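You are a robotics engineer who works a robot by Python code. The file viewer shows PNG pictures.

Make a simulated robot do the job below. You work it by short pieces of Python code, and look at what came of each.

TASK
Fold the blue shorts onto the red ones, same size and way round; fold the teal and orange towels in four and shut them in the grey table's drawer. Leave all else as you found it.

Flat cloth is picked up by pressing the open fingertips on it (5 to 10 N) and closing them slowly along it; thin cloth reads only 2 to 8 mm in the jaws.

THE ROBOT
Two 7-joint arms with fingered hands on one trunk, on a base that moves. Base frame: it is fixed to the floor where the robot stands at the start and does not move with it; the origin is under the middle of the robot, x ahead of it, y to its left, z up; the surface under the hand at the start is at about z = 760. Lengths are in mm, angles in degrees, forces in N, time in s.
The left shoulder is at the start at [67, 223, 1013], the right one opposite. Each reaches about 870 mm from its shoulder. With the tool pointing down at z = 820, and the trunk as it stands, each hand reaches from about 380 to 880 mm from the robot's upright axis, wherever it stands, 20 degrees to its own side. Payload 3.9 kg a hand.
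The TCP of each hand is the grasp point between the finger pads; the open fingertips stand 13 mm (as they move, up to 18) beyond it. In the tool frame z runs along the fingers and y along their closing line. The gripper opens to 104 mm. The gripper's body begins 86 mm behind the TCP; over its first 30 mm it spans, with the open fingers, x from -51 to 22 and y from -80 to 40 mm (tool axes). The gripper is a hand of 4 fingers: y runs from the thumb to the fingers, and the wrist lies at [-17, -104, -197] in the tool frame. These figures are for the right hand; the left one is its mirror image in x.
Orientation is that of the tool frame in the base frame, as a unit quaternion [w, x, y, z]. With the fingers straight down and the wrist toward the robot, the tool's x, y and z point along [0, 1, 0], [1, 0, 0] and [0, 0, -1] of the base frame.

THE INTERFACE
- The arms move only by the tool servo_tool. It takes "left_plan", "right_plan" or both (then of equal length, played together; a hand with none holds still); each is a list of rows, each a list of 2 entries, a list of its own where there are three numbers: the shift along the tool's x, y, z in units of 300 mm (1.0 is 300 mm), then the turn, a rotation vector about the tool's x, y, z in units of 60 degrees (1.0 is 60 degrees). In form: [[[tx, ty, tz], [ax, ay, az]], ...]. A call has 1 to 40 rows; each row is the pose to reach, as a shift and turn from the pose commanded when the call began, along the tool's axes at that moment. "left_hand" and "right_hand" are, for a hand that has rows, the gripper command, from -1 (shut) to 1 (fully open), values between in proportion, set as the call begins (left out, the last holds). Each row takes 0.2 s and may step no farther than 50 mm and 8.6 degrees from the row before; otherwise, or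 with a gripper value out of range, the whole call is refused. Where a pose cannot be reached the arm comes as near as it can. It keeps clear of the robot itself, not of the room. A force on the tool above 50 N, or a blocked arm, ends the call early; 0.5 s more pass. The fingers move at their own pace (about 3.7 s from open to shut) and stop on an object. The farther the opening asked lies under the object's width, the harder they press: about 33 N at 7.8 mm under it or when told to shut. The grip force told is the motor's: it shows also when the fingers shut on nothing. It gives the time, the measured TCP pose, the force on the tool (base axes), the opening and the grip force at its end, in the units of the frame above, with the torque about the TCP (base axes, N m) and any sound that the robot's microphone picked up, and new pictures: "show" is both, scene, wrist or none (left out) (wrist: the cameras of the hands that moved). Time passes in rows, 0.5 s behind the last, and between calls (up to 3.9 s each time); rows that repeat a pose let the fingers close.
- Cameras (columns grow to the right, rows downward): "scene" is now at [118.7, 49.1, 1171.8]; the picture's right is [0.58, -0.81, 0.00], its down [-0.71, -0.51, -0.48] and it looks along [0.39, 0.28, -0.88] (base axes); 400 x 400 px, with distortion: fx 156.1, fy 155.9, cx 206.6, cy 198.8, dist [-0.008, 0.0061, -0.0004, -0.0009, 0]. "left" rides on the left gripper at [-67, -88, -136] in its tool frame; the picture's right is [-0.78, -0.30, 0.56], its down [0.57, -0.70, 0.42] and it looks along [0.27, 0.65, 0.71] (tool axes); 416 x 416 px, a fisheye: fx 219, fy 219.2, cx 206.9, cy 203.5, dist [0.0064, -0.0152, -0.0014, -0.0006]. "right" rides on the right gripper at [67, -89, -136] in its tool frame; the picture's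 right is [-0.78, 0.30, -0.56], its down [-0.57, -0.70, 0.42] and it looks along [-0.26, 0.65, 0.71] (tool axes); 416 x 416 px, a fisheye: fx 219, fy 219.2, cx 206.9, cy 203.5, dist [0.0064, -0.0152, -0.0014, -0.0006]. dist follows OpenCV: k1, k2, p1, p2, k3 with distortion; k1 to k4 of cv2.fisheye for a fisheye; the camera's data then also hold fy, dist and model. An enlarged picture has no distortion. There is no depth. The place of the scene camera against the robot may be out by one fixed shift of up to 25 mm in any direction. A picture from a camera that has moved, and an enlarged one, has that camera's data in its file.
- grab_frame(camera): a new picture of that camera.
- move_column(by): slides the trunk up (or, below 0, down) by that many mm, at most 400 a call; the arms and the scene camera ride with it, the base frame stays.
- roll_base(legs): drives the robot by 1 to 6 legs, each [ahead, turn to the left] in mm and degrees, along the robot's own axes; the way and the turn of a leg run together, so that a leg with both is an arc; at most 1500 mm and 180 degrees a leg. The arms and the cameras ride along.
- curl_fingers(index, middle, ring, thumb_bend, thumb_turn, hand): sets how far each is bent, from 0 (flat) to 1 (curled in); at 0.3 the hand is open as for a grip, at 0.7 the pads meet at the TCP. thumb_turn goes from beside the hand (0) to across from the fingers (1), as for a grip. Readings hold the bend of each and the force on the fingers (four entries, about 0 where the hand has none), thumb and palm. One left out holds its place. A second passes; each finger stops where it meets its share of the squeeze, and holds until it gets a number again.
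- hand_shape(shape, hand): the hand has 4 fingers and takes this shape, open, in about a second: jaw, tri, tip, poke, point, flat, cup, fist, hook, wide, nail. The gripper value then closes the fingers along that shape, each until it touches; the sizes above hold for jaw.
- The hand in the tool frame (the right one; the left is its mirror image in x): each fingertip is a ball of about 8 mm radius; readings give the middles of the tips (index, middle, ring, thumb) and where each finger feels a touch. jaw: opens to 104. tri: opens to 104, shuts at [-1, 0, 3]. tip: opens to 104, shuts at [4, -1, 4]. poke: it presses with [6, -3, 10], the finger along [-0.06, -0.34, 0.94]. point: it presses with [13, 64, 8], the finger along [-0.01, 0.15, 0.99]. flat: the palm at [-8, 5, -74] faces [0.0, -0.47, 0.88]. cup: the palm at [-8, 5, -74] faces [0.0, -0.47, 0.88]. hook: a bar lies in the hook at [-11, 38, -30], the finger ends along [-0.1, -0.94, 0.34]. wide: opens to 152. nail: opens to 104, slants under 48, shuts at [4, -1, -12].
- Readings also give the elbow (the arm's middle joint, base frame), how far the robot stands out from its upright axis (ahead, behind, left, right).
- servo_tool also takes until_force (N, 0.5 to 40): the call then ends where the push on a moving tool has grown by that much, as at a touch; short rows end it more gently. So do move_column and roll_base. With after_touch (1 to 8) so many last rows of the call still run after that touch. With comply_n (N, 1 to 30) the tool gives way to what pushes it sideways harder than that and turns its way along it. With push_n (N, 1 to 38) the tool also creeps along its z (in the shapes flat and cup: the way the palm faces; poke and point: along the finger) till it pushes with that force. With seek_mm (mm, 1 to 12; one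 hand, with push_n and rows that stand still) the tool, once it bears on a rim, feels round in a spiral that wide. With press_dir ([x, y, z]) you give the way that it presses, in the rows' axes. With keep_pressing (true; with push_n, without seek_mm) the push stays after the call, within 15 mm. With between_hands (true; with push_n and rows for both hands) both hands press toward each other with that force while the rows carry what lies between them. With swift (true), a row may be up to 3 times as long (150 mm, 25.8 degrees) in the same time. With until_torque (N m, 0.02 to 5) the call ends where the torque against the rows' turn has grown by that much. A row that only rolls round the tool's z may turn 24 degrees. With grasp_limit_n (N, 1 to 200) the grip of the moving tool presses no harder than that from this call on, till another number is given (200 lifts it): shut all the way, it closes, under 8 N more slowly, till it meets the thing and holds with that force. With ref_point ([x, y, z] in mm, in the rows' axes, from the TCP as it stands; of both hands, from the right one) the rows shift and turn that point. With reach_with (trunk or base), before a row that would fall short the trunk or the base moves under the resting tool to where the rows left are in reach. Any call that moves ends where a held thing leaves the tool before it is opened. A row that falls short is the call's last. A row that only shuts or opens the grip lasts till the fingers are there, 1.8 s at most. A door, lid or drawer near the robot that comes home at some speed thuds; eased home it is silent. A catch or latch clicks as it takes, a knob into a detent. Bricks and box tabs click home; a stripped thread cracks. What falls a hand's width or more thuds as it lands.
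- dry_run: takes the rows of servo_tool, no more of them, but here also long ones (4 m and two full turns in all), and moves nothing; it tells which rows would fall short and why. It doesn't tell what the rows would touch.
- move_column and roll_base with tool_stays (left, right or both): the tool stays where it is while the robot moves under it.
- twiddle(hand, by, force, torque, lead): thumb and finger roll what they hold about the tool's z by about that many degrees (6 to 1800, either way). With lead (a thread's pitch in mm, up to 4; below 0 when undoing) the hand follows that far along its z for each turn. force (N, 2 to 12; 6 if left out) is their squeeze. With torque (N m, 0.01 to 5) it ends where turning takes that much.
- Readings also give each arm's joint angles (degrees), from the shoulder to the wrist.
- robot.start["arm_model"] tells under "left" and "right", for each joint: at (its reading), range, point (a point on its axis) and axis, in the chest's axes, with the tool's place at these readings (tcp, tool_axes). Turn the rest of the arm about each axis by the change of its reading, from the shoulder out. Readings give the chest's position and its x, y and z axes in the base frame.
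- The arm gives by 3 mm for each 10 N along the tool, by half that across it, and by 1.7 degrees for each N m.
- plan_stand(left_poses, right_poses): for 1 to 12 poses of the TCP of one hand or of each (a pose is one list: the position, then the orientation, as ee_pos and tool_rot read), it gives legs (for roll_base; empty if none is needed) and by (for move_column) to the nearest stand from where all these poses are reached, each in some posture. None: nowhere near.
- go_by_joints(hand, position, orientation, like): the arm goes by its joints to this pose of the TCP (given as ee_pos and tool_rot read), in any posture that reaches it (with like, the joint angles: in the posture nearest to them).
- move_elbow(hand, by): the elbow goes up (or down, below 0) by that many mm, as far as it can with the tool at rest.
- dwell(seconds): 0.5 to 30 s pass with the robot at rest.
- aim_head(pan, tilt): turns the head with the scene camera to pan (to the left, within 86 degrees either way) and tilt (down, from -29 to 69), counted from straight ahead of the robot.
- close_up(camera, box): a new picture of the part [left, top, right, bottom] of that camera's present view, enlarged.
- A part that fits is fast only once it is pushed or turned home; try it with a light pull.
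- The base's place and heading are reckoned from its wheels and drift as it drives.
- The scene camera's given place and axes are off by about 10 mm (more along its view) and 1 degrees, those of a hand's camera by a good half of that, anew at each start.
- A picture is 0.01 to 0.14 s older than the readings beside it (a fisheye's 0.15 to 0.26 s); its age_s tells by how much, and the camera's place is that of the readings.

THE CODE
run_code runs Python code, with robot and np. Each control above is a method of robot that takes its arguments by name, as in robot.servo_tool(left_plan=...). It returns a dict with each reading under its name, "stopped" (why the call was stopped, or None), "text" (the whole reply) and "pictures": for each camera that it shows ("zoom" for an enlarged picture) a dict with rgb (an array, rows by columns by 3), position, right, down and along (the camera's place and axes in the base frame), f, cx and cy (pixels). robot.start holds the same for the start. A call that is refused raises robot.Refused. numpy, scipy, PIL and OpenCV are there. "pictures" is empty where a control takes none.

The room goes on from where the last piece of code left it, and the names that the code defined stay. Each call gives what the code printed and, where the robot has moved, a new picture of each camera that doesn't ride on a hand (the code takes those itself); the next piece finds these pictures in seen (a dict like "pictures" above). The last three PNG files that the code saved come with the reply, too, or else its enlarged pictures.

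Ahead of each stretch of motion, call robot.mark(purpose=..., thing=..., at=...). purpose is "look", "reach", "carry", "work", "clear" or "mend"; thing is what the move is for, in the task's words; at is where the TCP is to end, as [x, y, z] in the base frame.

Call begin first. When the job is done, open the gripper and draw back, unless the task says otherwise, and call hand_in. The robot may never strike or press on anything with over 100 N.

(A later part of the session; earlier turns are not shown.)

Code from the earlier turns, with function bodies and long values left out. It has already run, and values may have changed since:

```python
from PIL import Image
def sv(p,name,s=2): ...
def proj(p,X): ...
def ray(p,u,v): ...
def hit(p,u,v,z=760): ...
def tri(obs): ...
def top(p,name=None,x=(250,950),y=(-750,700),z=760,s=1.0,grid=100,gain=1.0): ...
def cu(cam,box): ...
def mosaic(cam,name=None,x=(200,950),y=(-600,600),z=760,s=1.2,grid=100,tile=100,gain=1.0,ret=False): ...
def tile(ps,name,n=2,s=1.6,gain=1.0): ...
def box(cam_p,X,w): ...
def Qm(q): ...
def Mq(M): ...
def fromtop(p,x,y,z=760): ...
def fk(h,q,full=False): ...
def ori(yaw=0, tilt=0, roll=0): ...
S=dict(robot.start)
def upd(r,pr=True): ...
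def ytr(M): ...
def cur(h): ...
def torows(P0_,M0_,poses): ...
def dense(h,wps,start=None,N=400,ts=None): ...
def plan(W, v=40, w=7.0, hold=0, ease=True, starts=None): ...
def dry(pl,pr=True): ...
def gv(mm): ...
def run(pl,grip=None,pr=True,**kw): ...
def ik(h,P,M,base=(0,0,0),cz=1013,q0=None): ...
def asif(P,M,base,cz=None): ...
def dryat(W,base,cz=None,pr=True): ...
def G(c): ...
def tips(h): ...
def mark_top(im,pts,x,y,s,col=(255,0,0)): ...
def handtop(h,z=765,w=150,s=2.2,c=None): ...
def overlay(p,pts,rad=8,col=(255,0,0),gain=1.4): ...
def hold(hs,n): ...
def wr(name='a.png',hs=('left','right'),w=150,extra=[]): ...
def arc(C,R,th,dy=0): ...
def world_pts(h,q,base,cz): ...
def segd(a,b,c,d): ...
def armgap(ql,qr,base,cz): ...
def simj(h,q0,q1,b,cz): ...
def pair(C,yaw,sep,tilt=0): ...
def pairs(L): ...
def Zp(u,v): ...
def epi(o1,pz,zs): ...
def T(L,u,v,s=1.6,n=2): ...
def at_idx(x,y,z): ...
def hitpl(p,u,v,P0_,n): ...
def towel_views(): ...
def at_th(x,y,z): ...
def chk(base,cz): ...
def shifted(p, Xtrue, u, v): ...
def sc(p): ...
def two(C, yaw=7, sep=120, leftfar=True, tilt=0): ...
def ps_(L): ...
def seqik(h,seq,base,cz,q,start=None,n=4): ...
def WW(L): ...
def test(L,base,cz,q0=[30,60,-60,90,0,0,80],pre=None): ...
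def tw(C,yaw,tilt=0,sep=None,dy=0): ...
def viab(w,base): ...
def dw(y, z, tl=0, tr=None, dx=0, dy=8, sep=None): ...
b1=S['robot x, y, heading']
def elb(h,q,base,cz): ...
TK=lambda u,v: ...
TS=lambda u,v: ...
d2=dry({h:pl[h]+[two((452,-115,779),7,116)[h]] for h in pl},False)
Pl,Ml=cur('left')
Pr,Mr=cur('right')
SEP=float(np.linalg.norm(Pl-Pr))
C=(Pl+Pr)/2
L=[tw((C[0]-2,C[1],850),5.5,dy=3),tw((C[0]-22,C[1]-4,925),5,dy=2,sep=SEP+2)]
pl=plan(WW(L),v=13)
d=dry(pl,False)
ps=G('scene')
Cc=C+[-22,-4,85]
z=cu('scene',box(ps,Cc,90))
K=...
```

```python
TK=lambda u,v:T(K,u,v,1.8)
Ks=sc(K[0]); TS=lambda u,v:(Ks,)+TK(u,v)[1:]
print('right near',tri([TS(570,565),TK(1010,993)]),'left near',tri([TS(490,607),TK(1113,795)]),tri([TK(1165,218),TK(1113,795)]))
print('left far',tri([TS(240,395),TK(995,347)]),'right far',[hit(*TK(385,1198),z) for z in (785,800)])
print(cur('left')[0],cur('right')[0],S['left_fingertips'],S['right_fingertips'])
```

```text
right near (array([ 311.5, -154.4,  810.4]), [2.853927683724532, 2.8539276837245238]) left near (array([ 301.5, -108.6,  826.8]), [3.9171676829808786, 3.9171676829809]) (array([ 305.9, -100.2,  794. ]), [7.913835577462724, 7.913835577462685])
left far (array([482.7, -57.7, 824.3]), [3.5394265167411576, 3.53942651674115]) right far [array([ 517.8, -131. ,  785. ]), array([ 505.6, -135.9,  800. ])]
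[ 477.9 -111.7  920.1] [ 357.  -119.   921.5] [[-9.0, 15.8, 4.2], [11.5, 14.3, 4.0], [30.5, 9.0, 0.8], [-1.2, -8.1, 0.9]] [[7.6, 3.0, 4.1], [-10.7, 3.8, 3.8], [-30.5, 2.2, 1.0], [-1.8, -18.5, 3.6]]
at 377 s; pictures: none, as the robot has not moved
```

```python
SEP=120.5
def dwo(y,z,tl=0,tr=None): return dw(y,z,tl,tr,dx=0,dy=3)
L1=[tw((290,-160,915),5,dy=3),dwo(-190,885),dwo(-180,825,-6),dwo(-150,782,-14),dwo(-160,760,-16),dwo(-190,746,-17)]
L2=[dwo(-222,724,-18),dwo(-245,700,-20,18),dwo(-257,682,-20,17)]
pl=plan(WW(L1[:2]),v=28,w=3); 
plall=plan(WW(L1+L2),v=22,w=3); d=dry(plall,False); print(len(plall['left']),[l for l in d['text'].split('\n') if 'fingertips' not in l])
for q,e in seqik('left',WW(L1+L2)['left'],b1,1164,S['left_joint angles'],cur('left')): print(q,e,elb('left',q,b1,1164))
```

```text
27 ['every row is in reach']
[24, 31, -16, 109, -124, 82, 160] 0.0 [252. 241. 948.]
[15, 21, -26, 123, -142, 85, 170] 0.0 [193. 223. 906.]
[13, 22, -30, 118, -145, 82, 168] 0.0 [185. 232. 904.]
[12, 24, -33, 115, -147, 85, 168] 0.0 [184. 242. 905.]
[13, 22, -35, 110, -149, 84, 168] 0.0 [183. 230. 902.]
[17, 17, -36, 102, -151, 83, 168] 0.0 [188. 197. 902.]
[20, 12, -38, 93, -153, 80, 168] 0.0 [186. 167. 903.]
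[24, 8, -39, 83, -155, 77, 167] 0.0 [190. 138. 909.]
[25, 5, -39, 78, -156, 74, 166] 0.0 [186. 123. 911.]
at 377 s; pictures: scene
```

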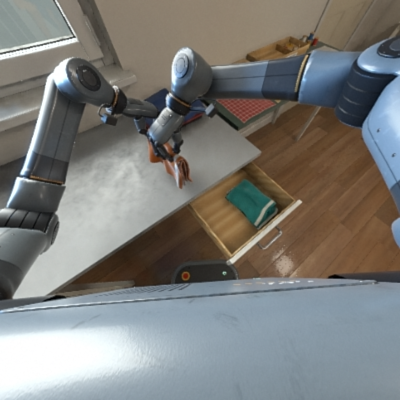

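```python
def dwo(y,z,tl=0,tr=None): return dw(y,z,tl,tr,dx=-6,dy=3)
L1=[tw((290,-160,915),5,dy=3),dwo(-190,885),dwo(-180,825,-6),dwo(-150,782,-14),dwo(-160,760,-16),dwo(-190,746,-17)]
L2=[dwo(-222,724,-18),dwo(-245,700,-20,18),dwo(-257,682,-20,17)]
pa=plan(WW(L1[:3]),v=28,w=3)
pb=plan(WW(L1[3:]),v=14,w=3,starts={h:pa[h][-1] for h in pa})
pl={h:pa[h]+pb[h] for h in pa}; d=dry(pl,False); print(len(pl['left']),d['text'][:50])
if 'every row' in d['text']:
    robot.mark(purpose='carry',thing="the orange towel into the drawer",at=[223,-255,682])
    r=run(pl)
ps=G('scene'); pr_=G('right'); pl_=G('left')
K=[cu('scene',box(ps,[160,-220,690],110)),cu('right',box(pr_,[130,-190,690],280)),cu('left',box(pl_,[200,-180,690],280)),pr_]
tile(K,'b.png',s=1.8,gain=1.25)
```

```text
24 every row is in reach
left fingertips at the last 
t 381.8 stopped None base [-109.7, 34.8, -28.3] chest z 1164.7
  left [217.7, -187.4, 746.3] ytr [-85.4 -14.9  -0.4] F [-2.0, -0.3, -0.4] open 6.9 grip 20.7 ff [0.1, 0.0, 0.0, 0.1, 0.1, 0.1] q [16, 17, -37, 103, -152, 83, 168] elb [183, 201, 900]
  right [96.9, -191.3, 746.6] ytr [94.2 19.2  0.6] F [2.5, 0.5, -0.3] open 0.0 grip 20.4 ff [0.0, 0.1, 0.0, 0.1, 0.0, 0.1] q [47, 68, -94, 104, -42, 51, 60] elb [-123, -479, 1097]
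  | left joints allow a turn about the tool's z of: [170.0, -10.0] | right joints allow a turn about the tool's z of: [180.0, -80.0] | stops so far: 1, the hardest at 52 N
at 382 s; pictures: scene, b.png
```

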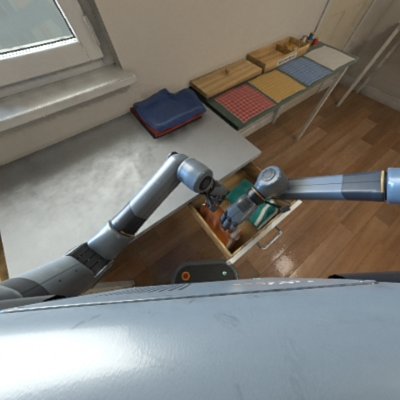

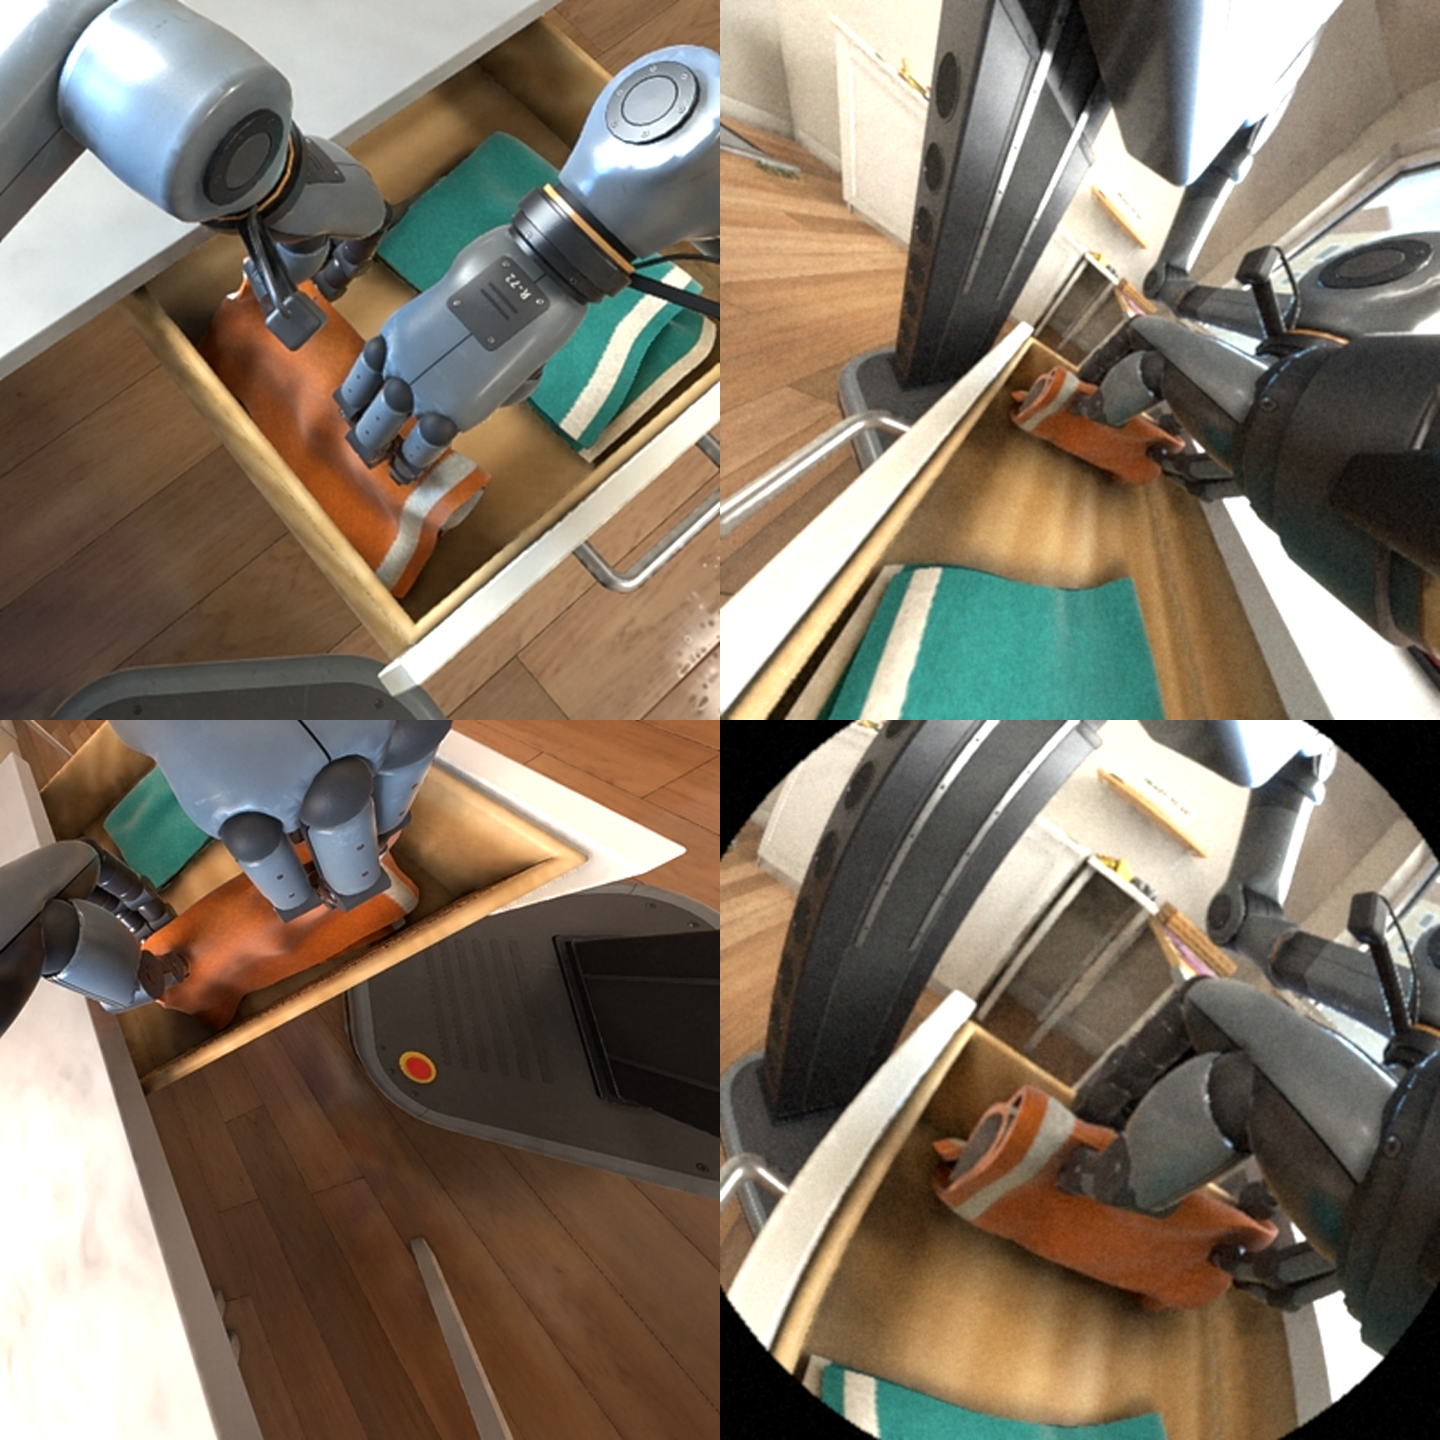

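```python
pl=plan(WW(L2),v=11,w=3); d=dry(pl,False); print(len(pl['left']),d['text'][:50])
if 'every row' in d['text']: r=run(pl)
ps=G('scene'); pr_=G('right'); pl_=G('left')
K=[cu('scene',box(ps,[160,-230,670],105)),cu('right',box(pr_,[130,-240,660],240)),cu('left',box(pl_,[200,-220,660],280)),pl_]
tile(K,'b.png',s=1.8,gain=1.25)
```

```text
10 every row is in reach
left fingertips at the last 
t 384.2 stopped None base [-109.7, 34.8, -28.3] chest z 1164.1
  left [223.4, -255.5, 682.2] ytr [-85.7 -18.    0.2] F [-0.9, 0.0, -0.1] open 6.7 grip 20.1 ff [0.0, 0.0, 0.1, 0.1, 0.0, 0.0] q [27, 7, -42, 78, -154, 73, 169] elb [196, 127, 915]
  right [103.4, -258.4, 681.8] ytr [94.5 19.1 -0.1] F [1.5, 0.3, 0.2] open 0.0 grip 20.1 ff [0.0, 0.0, 0.0, 0.0, 0.0, 0.1] q [42, 63, -94, 85, -37, 59, 47] elb [-117, -469, 1066]
  | left joints allow a turn about the tool's z of: [70.0, 0.0] | right joints allow a turn about the tool's z of: [180.0, -80.0] | stops so far: 1, the hardest at 52 N
at 384 s; pictures: scene, b.png
```

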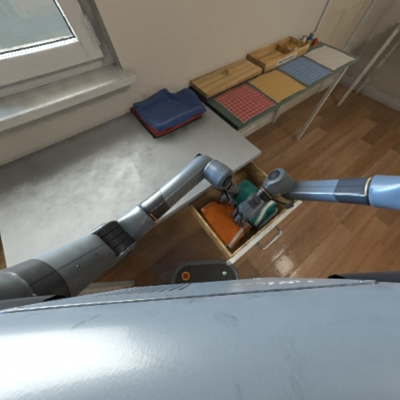

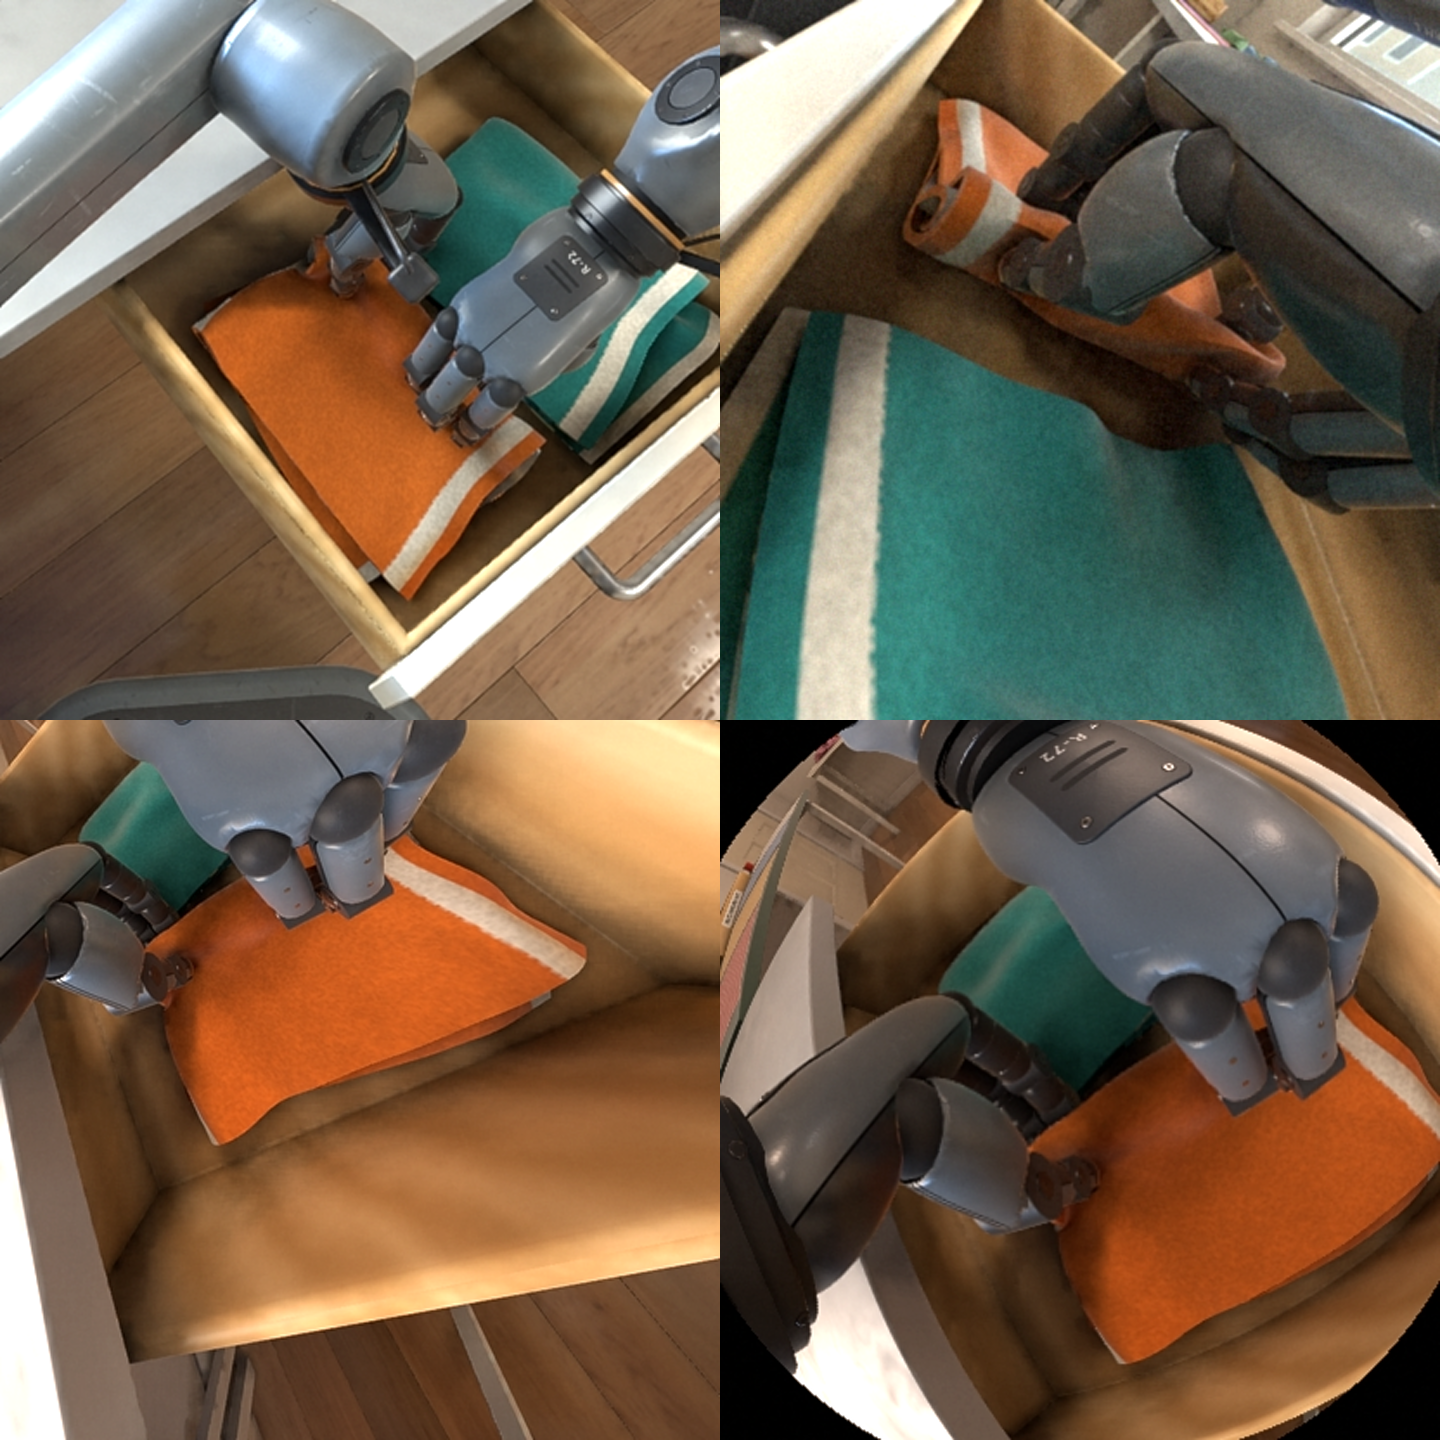

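```python
Pl,Ml=cur('left');Pr,Mr=cur('right')
oL=[(0,0,-2),(0,1,-2),(0,2,0),(0,2,4),(0,0,12),(0,-3,24),(0,-7,42),(-2,-9,64),(-4,-8,88),(-6,-6,110),(-7,-5,120)]
oR=[(0,-1,-3),(0,-2,-4),(0,-2,-3),(0,-3,1),(0,-4,10),(0,-7,23),(0,-11,42),(0,-14,64),(-2,-16,88),(-5,-18,110),(-7,-19,120)]
pl={'left':[(Pl+o,Ml) for o in oL],'right':[(Pr+o,Mr) for o in oR]}
d=dry(pl,False); print(d['text'].split('\n')[0])
robot.mark(purpose='clear',thing='the orange towel',at=(Pl+oL[-1]).tolist())
if 'every row' in d['text']: r=run(pl,grip={'left':gv(34),'right':gv(32)})
ps=G('scene'); pr_=G('right'); pl_=G('left')
K=[cu('scene',box(ps,[160,-280,670],120)),cu('right',box(pr_,[150,-290,650],260)),cu('left',box(pl_,[180,-230,650],240)),pr_]
tile(K,'b.png',s=1.8,gain=1.25)
```

```text
every row is in reach
t 387.0 stopped None base [-109.7, 34.8, -28.3] chest z 1164.1
  left [216.6, -260.5, 801.9] ytr [-85.9 -17.8   0.1] F [0.1, 0.1, -0.3] open 34.3 grip 0.1 ff [0.1, 0.0, 0.0, 0.0, 0.0, 0.1] q [31, 5, -37, 92, -153, 91, 172] elb [209, 111, 926]
  right [95.4, -277.1, 801.6] ytr [94.7 18.6 -0.4] F [0.5, 0.2, -0.5] open 33.2 grip 0.0 ff [0.0, 0.0, 0.1, 0.0, 0.0, 0.0] q [49, 80, -89, 104, -38, 64, 56] elb [-159, -487, 1144]
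  | left joints allow a turn about the tool's z of: [100.0, 0.0] | right joints allow a turn about the tool's z of: [110.0, -90.0] | stops so far: 1, the hardest at 52 N
at 387 s; pictures: scene, b.png
```

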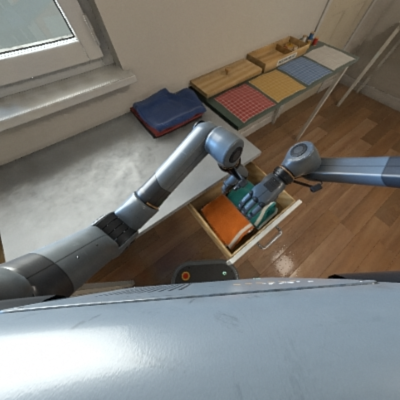

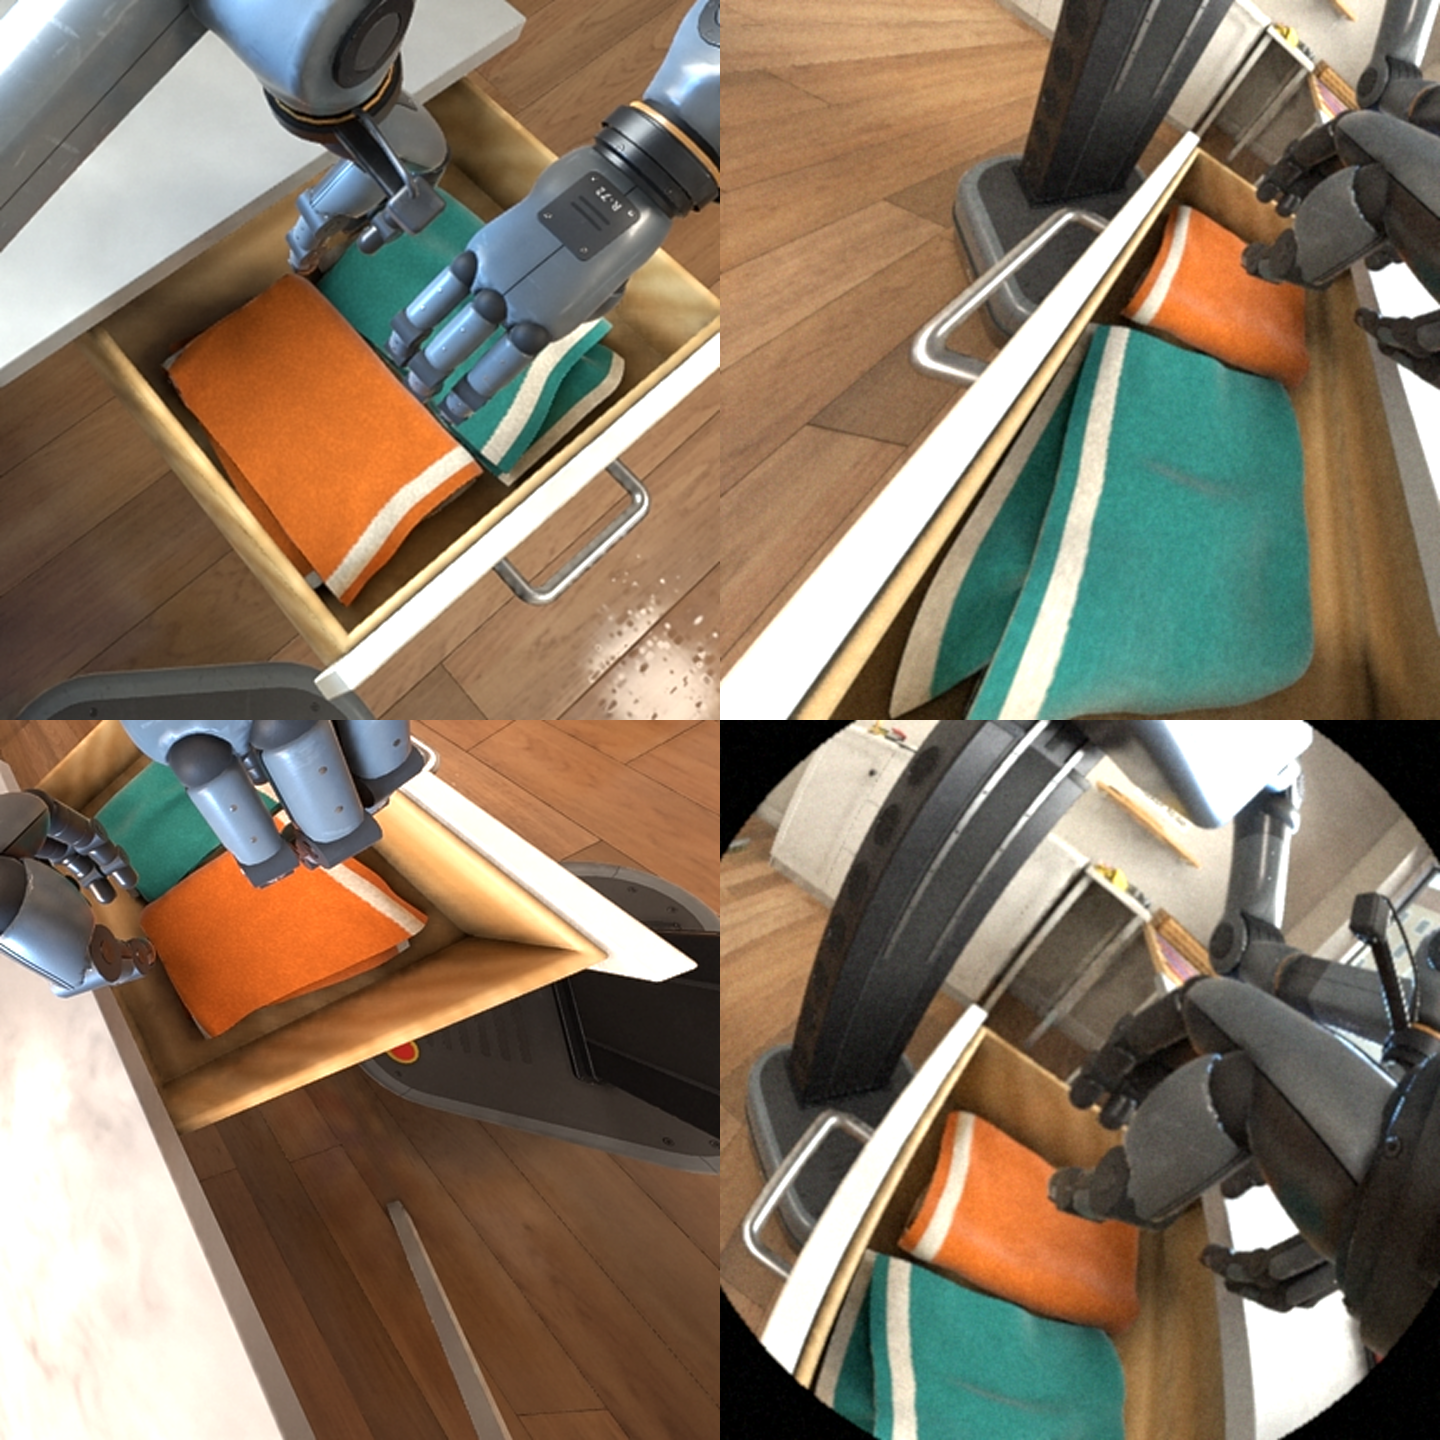

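```python
TK=lambda u,v:T(K,u,v,1.8)
Ks=sc(K[0]); TS=lambda u,v:(Ks,)+TK(u,v)[1:]
print('orange near ends',tri([TS(346,603),TK(1180,206),TK(428,917)]),'near fold',tri([TS(482,468),TK(1124,312)]),'far ends',tri([TS(163,365),TK(207,1037)]),'far fold',tri([TS(290,274),TK(1300,382),TK(140,912)]))
print('front top outer edge',[np.round(hit(*TK(*a),734)) for a in[(722,625),(950,385),(1190,133)]],'inner',[np.round(hit(*TK(*a),734)) for a in[(790,716),(1000,410),(1198,140)]])
print('bar right corner',[np.round(hit(*TK(918,358),z)) for z in(680,685,690)],'left corner',np.round(hit(*TK(1065,213),685)), 'scene',np.round(hit(*TS(535,600),685)),np.round(hit(*TS(645,505),685)))
top(Ks,'a.png',(0,350),(-510,-100),660,2.2,50,1.3)
ax=np.array([np.cos(np.radians(4.5)),np.sin(np.radians(4.5)),0])
for yaw,tilt in((4.5,62),(-10,60),(-20,58)):
    Mp=ori(yaw,tilt); P_=np.array([-25,-425,682.])
    W={'right':[((30,-350,850),ori(60,25)),((-60,-420,800),ori(20+yaw/2,45)),(P_-ax*25,Mp),(P_+ax*160,Mp),(P_+ax*330,Mp)],'left':[((235,-200,850),ori(-75,-5)),((270,-100,885),ori(-55,5)),((290,0,900),ori(-40,10)),((290,0,900),ori(-40,10)),((290,0,900),ori(-40,10))]}
    pl=plan(W,v=45,w=8); d=dry(pl,False); print(yaw,tilt,len(pl['left']),[l for l in d['text'].split('\n') if 'fingertips' not in l])
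    for q,e in seqik('right',W['right'],b1,1164,S['right_joint angles'],cur('right')): print('   ',q,e,elb('right',q,b1,1164))
```

```text
orange near ends (array([  43.5, -166.4,  658.9]), [5.485992743828152, 3.3821973437148953, 6.206657250528782]) near fold (array([  59.3, -303.5,  666.6]), [0.7365812150215548, 0.7365812150215528]) far ends (array([ 247.3, -150.6,  683.8]), [0.7480978010217428, 0.7480978010216142]) far fold (array([ 261.4, -277.6,  667.2]), [2.4446182581819444, 5.275281891266458, 3.2309082902760164])
front top outer edge [array([  18., -430.,  734.]), array([  15., -385.,  734.]), array([  -3., -126.,  734.])] inner [array([  43., -437.,  734.]), array([  35., -386.,  734.]), array([  10., -127.,  734.])]
bar right corner [array([ -13., -373.,  680.]), array([ -12., -374.,  685.]), array([ -11., -375.,  690.])] left corner [ -27. -271.  685.] scene [ -30. -266.  685.] [ -24. -373.  685.]
4.5 62 23 ['left hand would fall short: row 12, 13, 14, 15, 16, 17, 18, 19, 20, 21, 22, 23 (row 12: joint 4, 5, 7 at its end (1 is at the shoulder); short by 27.0 mm and 3.0 degrees; the last pose is in reach with the trunk moved by 100.0 mm; with reach_with the robot looks for a place from which the rows are in reach)']
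    [36, 110, -92, 118, -6, 55, 38] 0.0 [-270. -451. 1241.]
    [20, 104, -108, 109, 41, 78, -2] 0.0 [-280. -454. 1207.]
    [8, 69, -103, 78, 62, 99, -10] 0.0 [-257. -434. 1035.]
    [21, 62, -97, 84, 69, 79, -13] 0.0 [-193. -444. 1017.]
    [32, 45, -92, 70, 76, 65, -11] 0.0 [-102. -418.  980.]
-10 60 24 ['left hand would fall short: row 13, 14, 15, 16, 17, 18, 19, 20, 21, 22, 23, 24 (row 13: joint 4, 5, 7 at its end (1 is at the shoulder); short by 31.0 mm and 4.0 degrees; the last pose is in reach with the trunk moved by 100.0 mm; with reach_with the robot looks for a place from which the rows are in reach)']
    [36, 110, -92, 118, -6, 55, 38] 0.0 [-270. -451. 1241.]
    [20, 105, -110, 114, 48, 77, -7] 0.0 [-282. -452. 1212.]
    [7, 71, -104, 89, 74, 98, -20] 0.0 [-264. -436. 1043.]
    [20, 63, -96, 95, 85, 80, -27] 0.0 [-199. -444. 1019.]
    [31, 47, -89, 81, 95, 66, -30] 0.0 [-110. -423.  984.]
-20 58 25 ['left hand would fall short: row 13, 14, 15, 16, 17, 18, 19, 20, 21, 22, 23, 24, 25 (row 13: joint 4, 5, 7 at its end (1 is at the shoulder); short by 6.0 mm and 1.0 degrees; the last pose is in reach with the trunk moved by 100.0 mm; with reach_with the robot looks for a place from which the rows are in reach)']
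    [36, 110, -92, 118, -6, 55, 38] 0.0 [-270. -451. 1241.]
    [20, 106, -112, 117, 53, 77, -10] 0.0 [-284. -450. 1217.]
    [7, 71, -104, 97, 84, 99, -26] 0.0 [-264. -436. 1043.]
    [21, 63, -95, 100, 96, 82, -36] 0.0 [-194. -446. 1021.]
    [32, 46, -88, 86, 107, 69, -41] 0.0 [-103. -421.  984.]
at 387 s; pictures: scene, a.png
```

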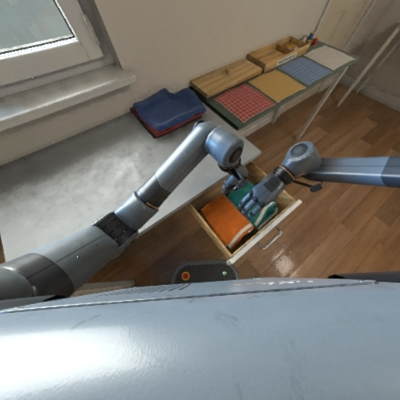

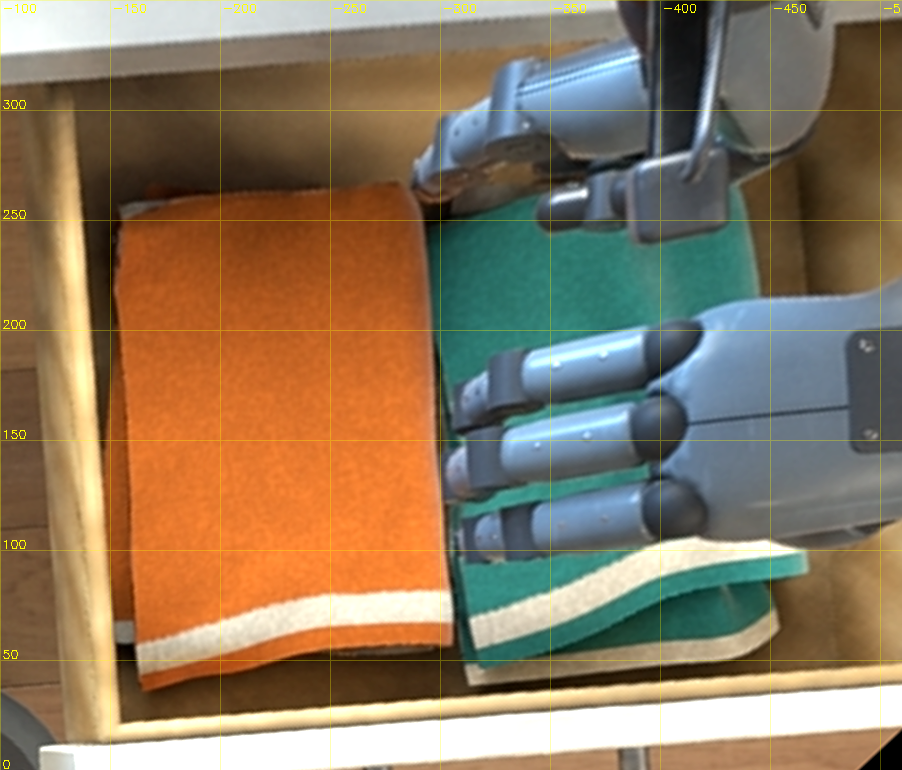

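```python
Mp=ori(4.5,62); P_=np.array([-25,-427,680.])
W={'right':[((35,-345,845),ori(62,26)),((-55,-415,795),ori(24,46)),(P_-ax*12,Mp)],'left':[((240,-215,850),ori(-84,-8)),((300,-130,890),ori(-80,0)),((345,-50,905),ori(-76,4))]}
pl=plan(W,v=40,w=7.5)
full={'right':pl['right']+[(P_+ax*s,Mp) for s in(80,160,240,335)],'left':pl['left']+[pl['left'][-1]]*4}
d=dry(full,False); print(len(pl['left']),[l for l in d['text'].split('\n') if 'fingertips' not in l])
if 'every row' in d['text']:
    robot.mark(purpose='reach',thing="the front of the grey table's drawer",at=(P_-ax*12).tolist())
    r=run(pl,grip={'right':gv(4)})
    ps=G('scene'); pr_=G('right'); pl_=G('left')
    K=[cu('scene',box(ps,[120,-320,690],140)),cu('right',box(pr_,cur('right')[0],260)),cu('left',box(pl_,[160,-280,650],170)),ps]
    tile(K,'b.png',s=1.8,gain=1.2)
```

```text
15 ['every row is in reach']
t 390.4 stopped None base [-109.7, 34.8, -28.3] chest z 1164.5
  left [343.6, -49.8, 907.1] ytr [-75.8   3.7   0.3] F [0.2, -0.1, 0.1] open 34.3 grip 0.1 ff [0.1, 0.0, 0.0, 0.1, 0.0, 0.1] q [2, 31, 2, 125, -125, 85, 157] elb [167, 313, 919]
  right [-37.5, -426.2, 679.2] ytr [ 3.7 62.1  0.9] F [0.3, 1.3, 0.7] open 3.6 grip 0.1 ff [0.0, 0.0, 0.1, 0.1, 0.0, 0.0] q [8, 68, -102, 77, 62, 98, -10] elb [-252, -431, 1030]
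  | left joints allow a turn about the tool's z of: [350.0, -30.0] | right joints allow a turn about the tool's z of: [290.0, -150.0] | stops so far: 1, the hardest at 52 N
at 390 s; pictures: scene, b.png
```

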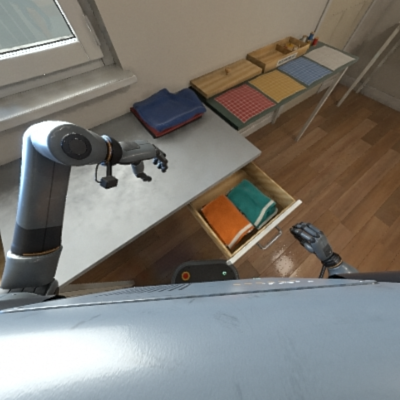

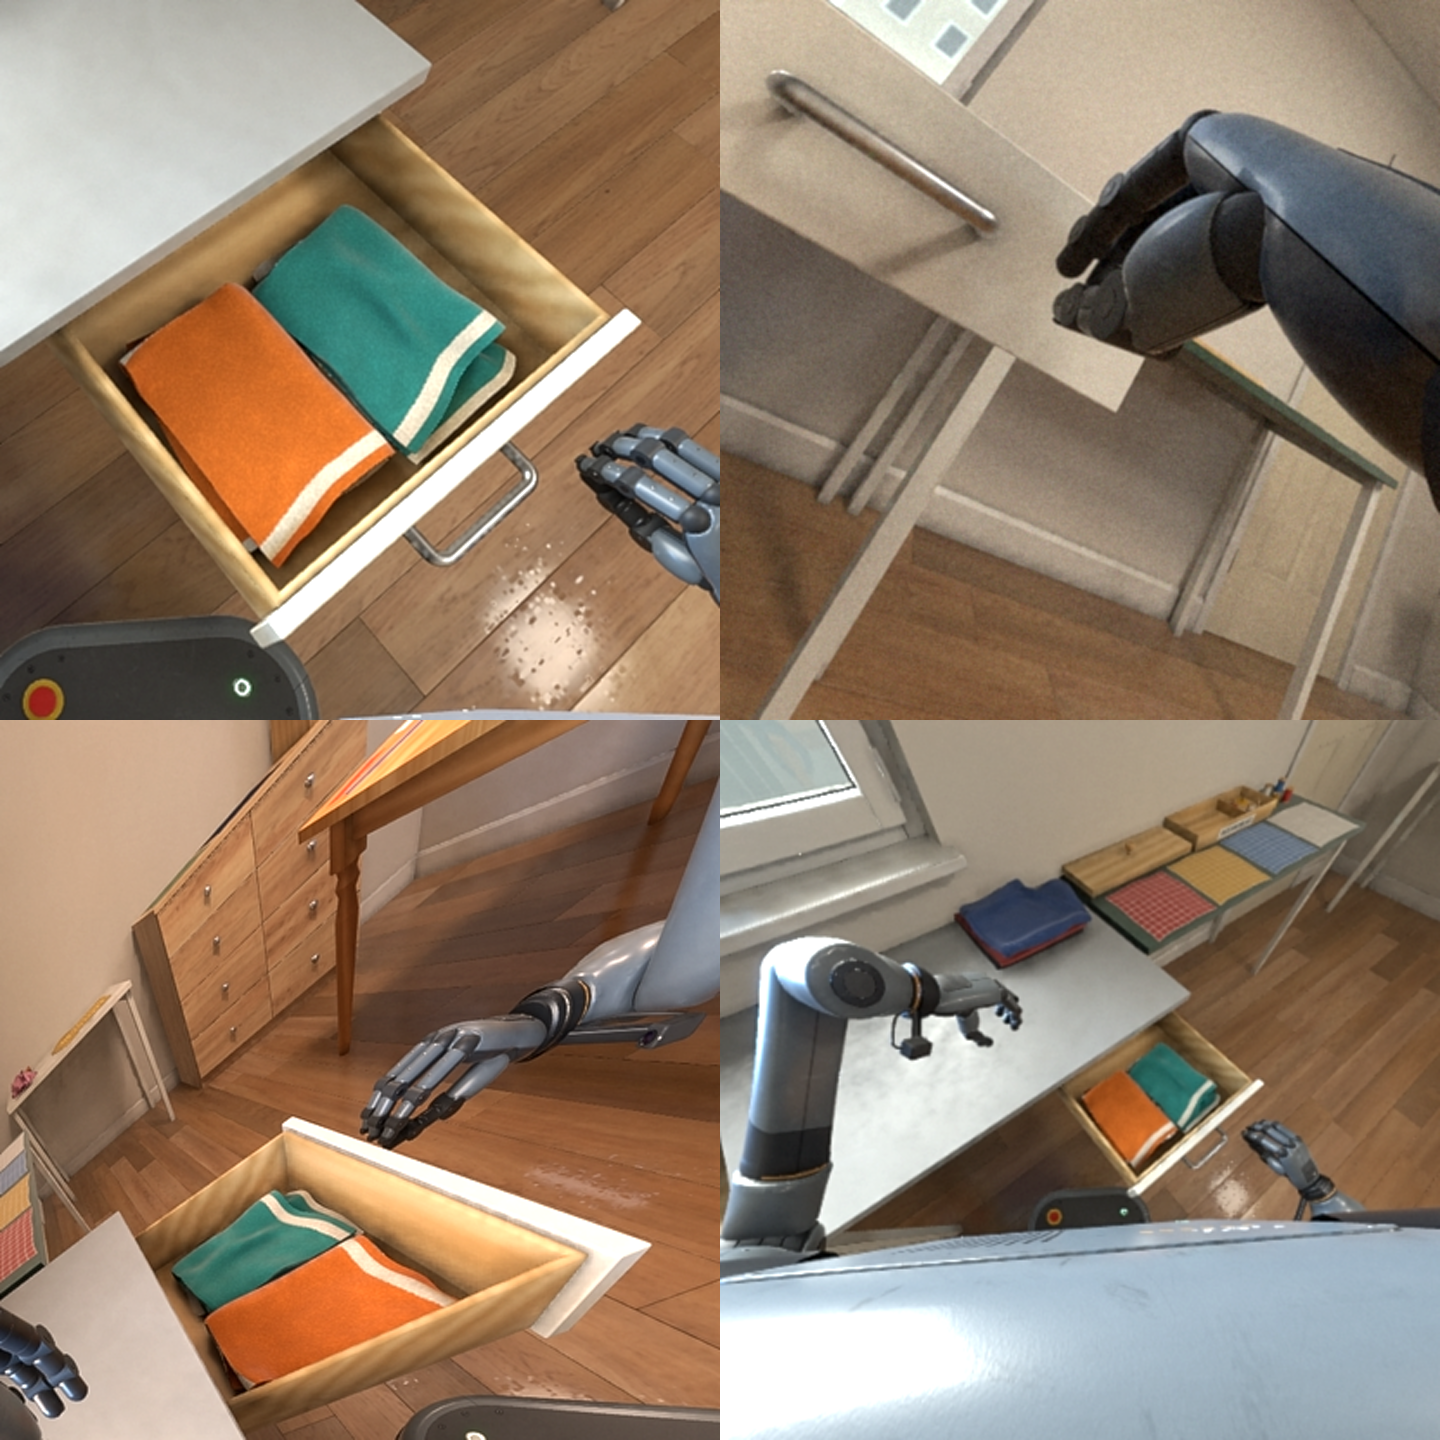

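```python
P,M=cur('right'); M=Mp
robot.mark(purpose='work',thing="shut the grey table's drawer",at=(P+ax*333).tolist())
r=run({'right':[(P+ax*s,M) for s in(8,17,25)]+[(P+ax*s,M) for s in(32,39,46,53,60)]},until_force=4)
Pc=cur('right')[0].copy(); print('contact at',Pc)
if r['stopped']:
    r=run(plan({'right':[(Pc+ax*245,M)]},v=15),comply_n=10)
ps=G('scene'); pr_=G('right'); pl_=G('left')
K=[cu('scene',box(ps,[250,-320,700],110)),cu('right',box(pr_,cur('right')[0],280))]
tile(K,'b.png',s=1.8,gain=1.2)
```

```text
t 393.1 stopped stopped in row 8 (right hand): the force on the tool changed by as much as was asked; the commanded pose now lies on the row's line, as far along as the tool got base [-109.6, 34.8, -28.3] chest z 1164.1
  left [343.9, -50.0, 906.9] ytr [-75.8   3.7   0.2] F [0.0, 0.1, -0.1] open 34.3 grip 0.0 ff [0.0, 0.1, 0.0, 0.0, 0.0, 0.1] q [2, 31, 2, 125, -125, 85, 157] elb [168, 312, 919]
  right [8.3, -423.4, 678.9] ytr [ 4.8 61.7 -0.3] F [-0.4, 0.9, 0.3] open 3.6 grip 0.1 ff [0.7, 0.2, 0.0, 0.0, 0.0, 0.0] q [12, 68, -102, 81, 64, 93, -11] elb [-237, -438, 1031]
  | right joints allow a turn about the tool's z of: [150.0, -160.0] | stops so far: 1, the hardest at 52 N | stopped in row 8 (right hand): the force on the tool changed by as much as was asked; the commanded pose now lies on the row's line, as far along as the tool got
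contact at [   8.3 -423.4  678.9]
t 397.1 stopped None base [-109.7, 34.8, -28.3] chest z 1164.2
  left [342.5, -49.6, 907.5] ytr [-75.8   3.7   0.3] F [0.0, 0.1, 0.0] open 34.3 grip 0.0 ff [0.0, 0.2, 0.1, 0.0, 0.0, 0.0] q [2, 31, 1, 125, -125, 85, 157] elb [168, 312, 919]
  right [246.3, -402.8, 678.5] ytr [ 4.3 61.9  0.3] F [-13.9, 4.7, 0.4] open 3.9 grip 0.1 ff [10.6, 3.1, 0.0, 0.0, 0.1, 0.0] q [26, 52, -90, 76, 71, 68, -11] elb [-142, -426, 988]
  | right joints allow a turn about the tool's z of: [110.0, -360.0] | stops so far: 1, the hardest at 52 N
at 397 s; pictures: scene, b.png
```

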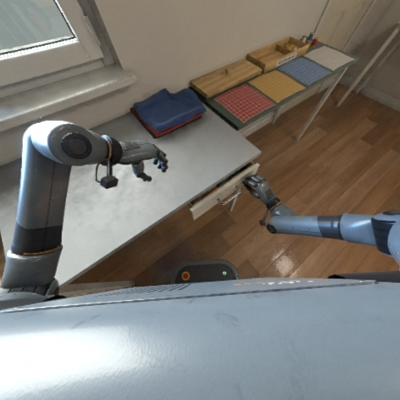

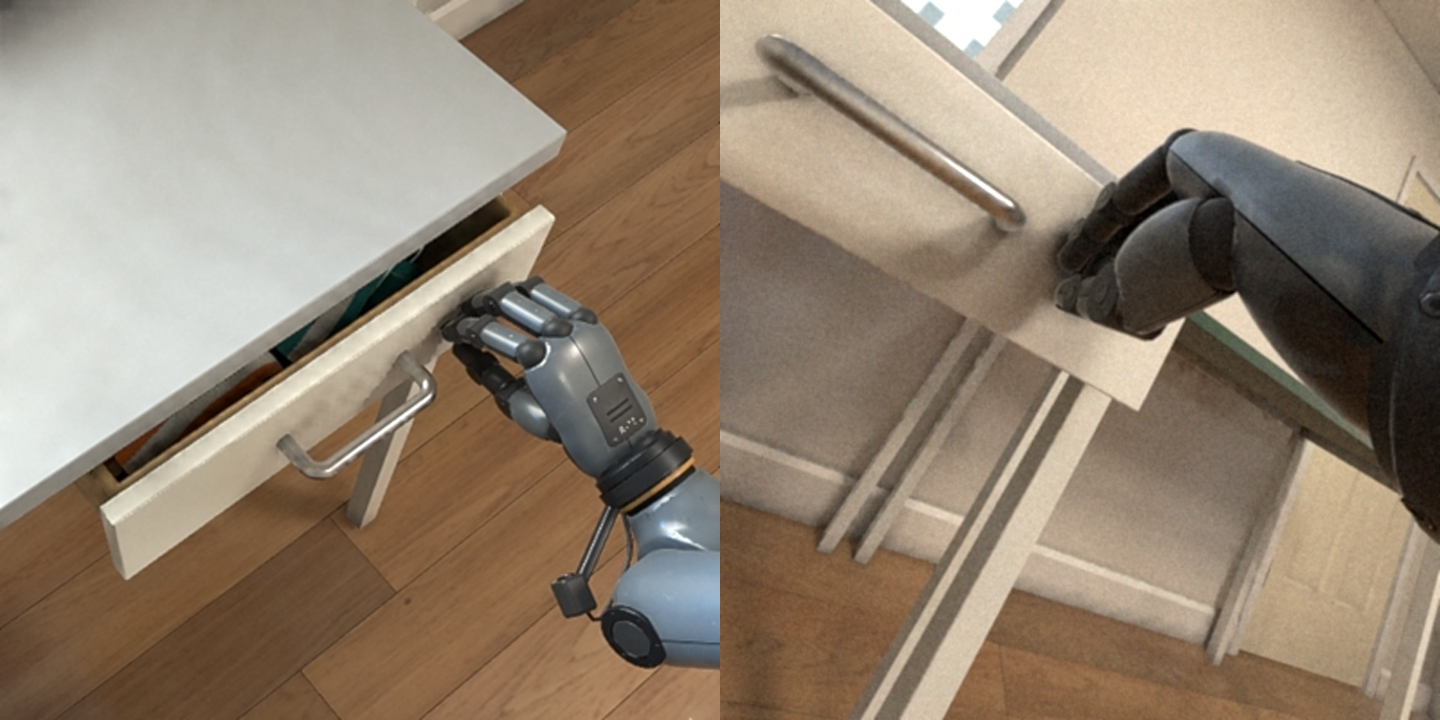

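```python
P,M=cur('right')
r=run({'right':[(P+ax*s,M) for s in (5,10,15,20,25,30,34,38,41,44,47,50,53,56,59,62)]},until_force=9)
print('travel',(cur('right')[0]-Pc)@ax)
ps=G('scene'); pr_=G('right'); pl_=G('left')
K=[cu('scene',box(ps,[270,-320,700],110)),cu('right',box(pr_,cur('right')[0],280))]
tile(K,'b.png',s=1.8,gain=1.2)
```

```text
t 400.9 stopped stopped in row 16 (right hand): the force on the tool changed by as much as was asked; the commanded pose now lies on the row's line, as far along as the tool got base [-109.6, 34.7, -28.3] chest z 1164.2
  left [342.5, -49.7, 907.5] ytr [-75.8   3.7   0.2] F [-0.2, 0.2, 0.1] open 34.3 grip 0.0 ff [0.0, 0.0, 0.0, 0.1, 0.0, 0.0] q [2, 31, 1, 125, -125, 85, 157] elb [168, 312, 919]
  right [294.7, -400.3, 677.6] ytr [ 4.7 62.   0.2] F [-11.9, 1.5, -1.1] open 3.2 grip 0.0 ff [12.3, 0.0, 0.0, 0.0, 0.0, 0.1] q [28, 46, -88, 69, 71, 64, -9] elb [-113, -413, 974]
  | right joints allow a turn about the tool's z of: [110.0, -360.0] | heard: thud | stops so far: 1, the hardest at 52 N | stopped in row 16 (right hand): the force on the tool changed by as much as was asked; the commanded pose now lies on the row's line, as far along as the tool got
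travel 287.3295294924811
at 401 s; pictures: scene, b.png
```

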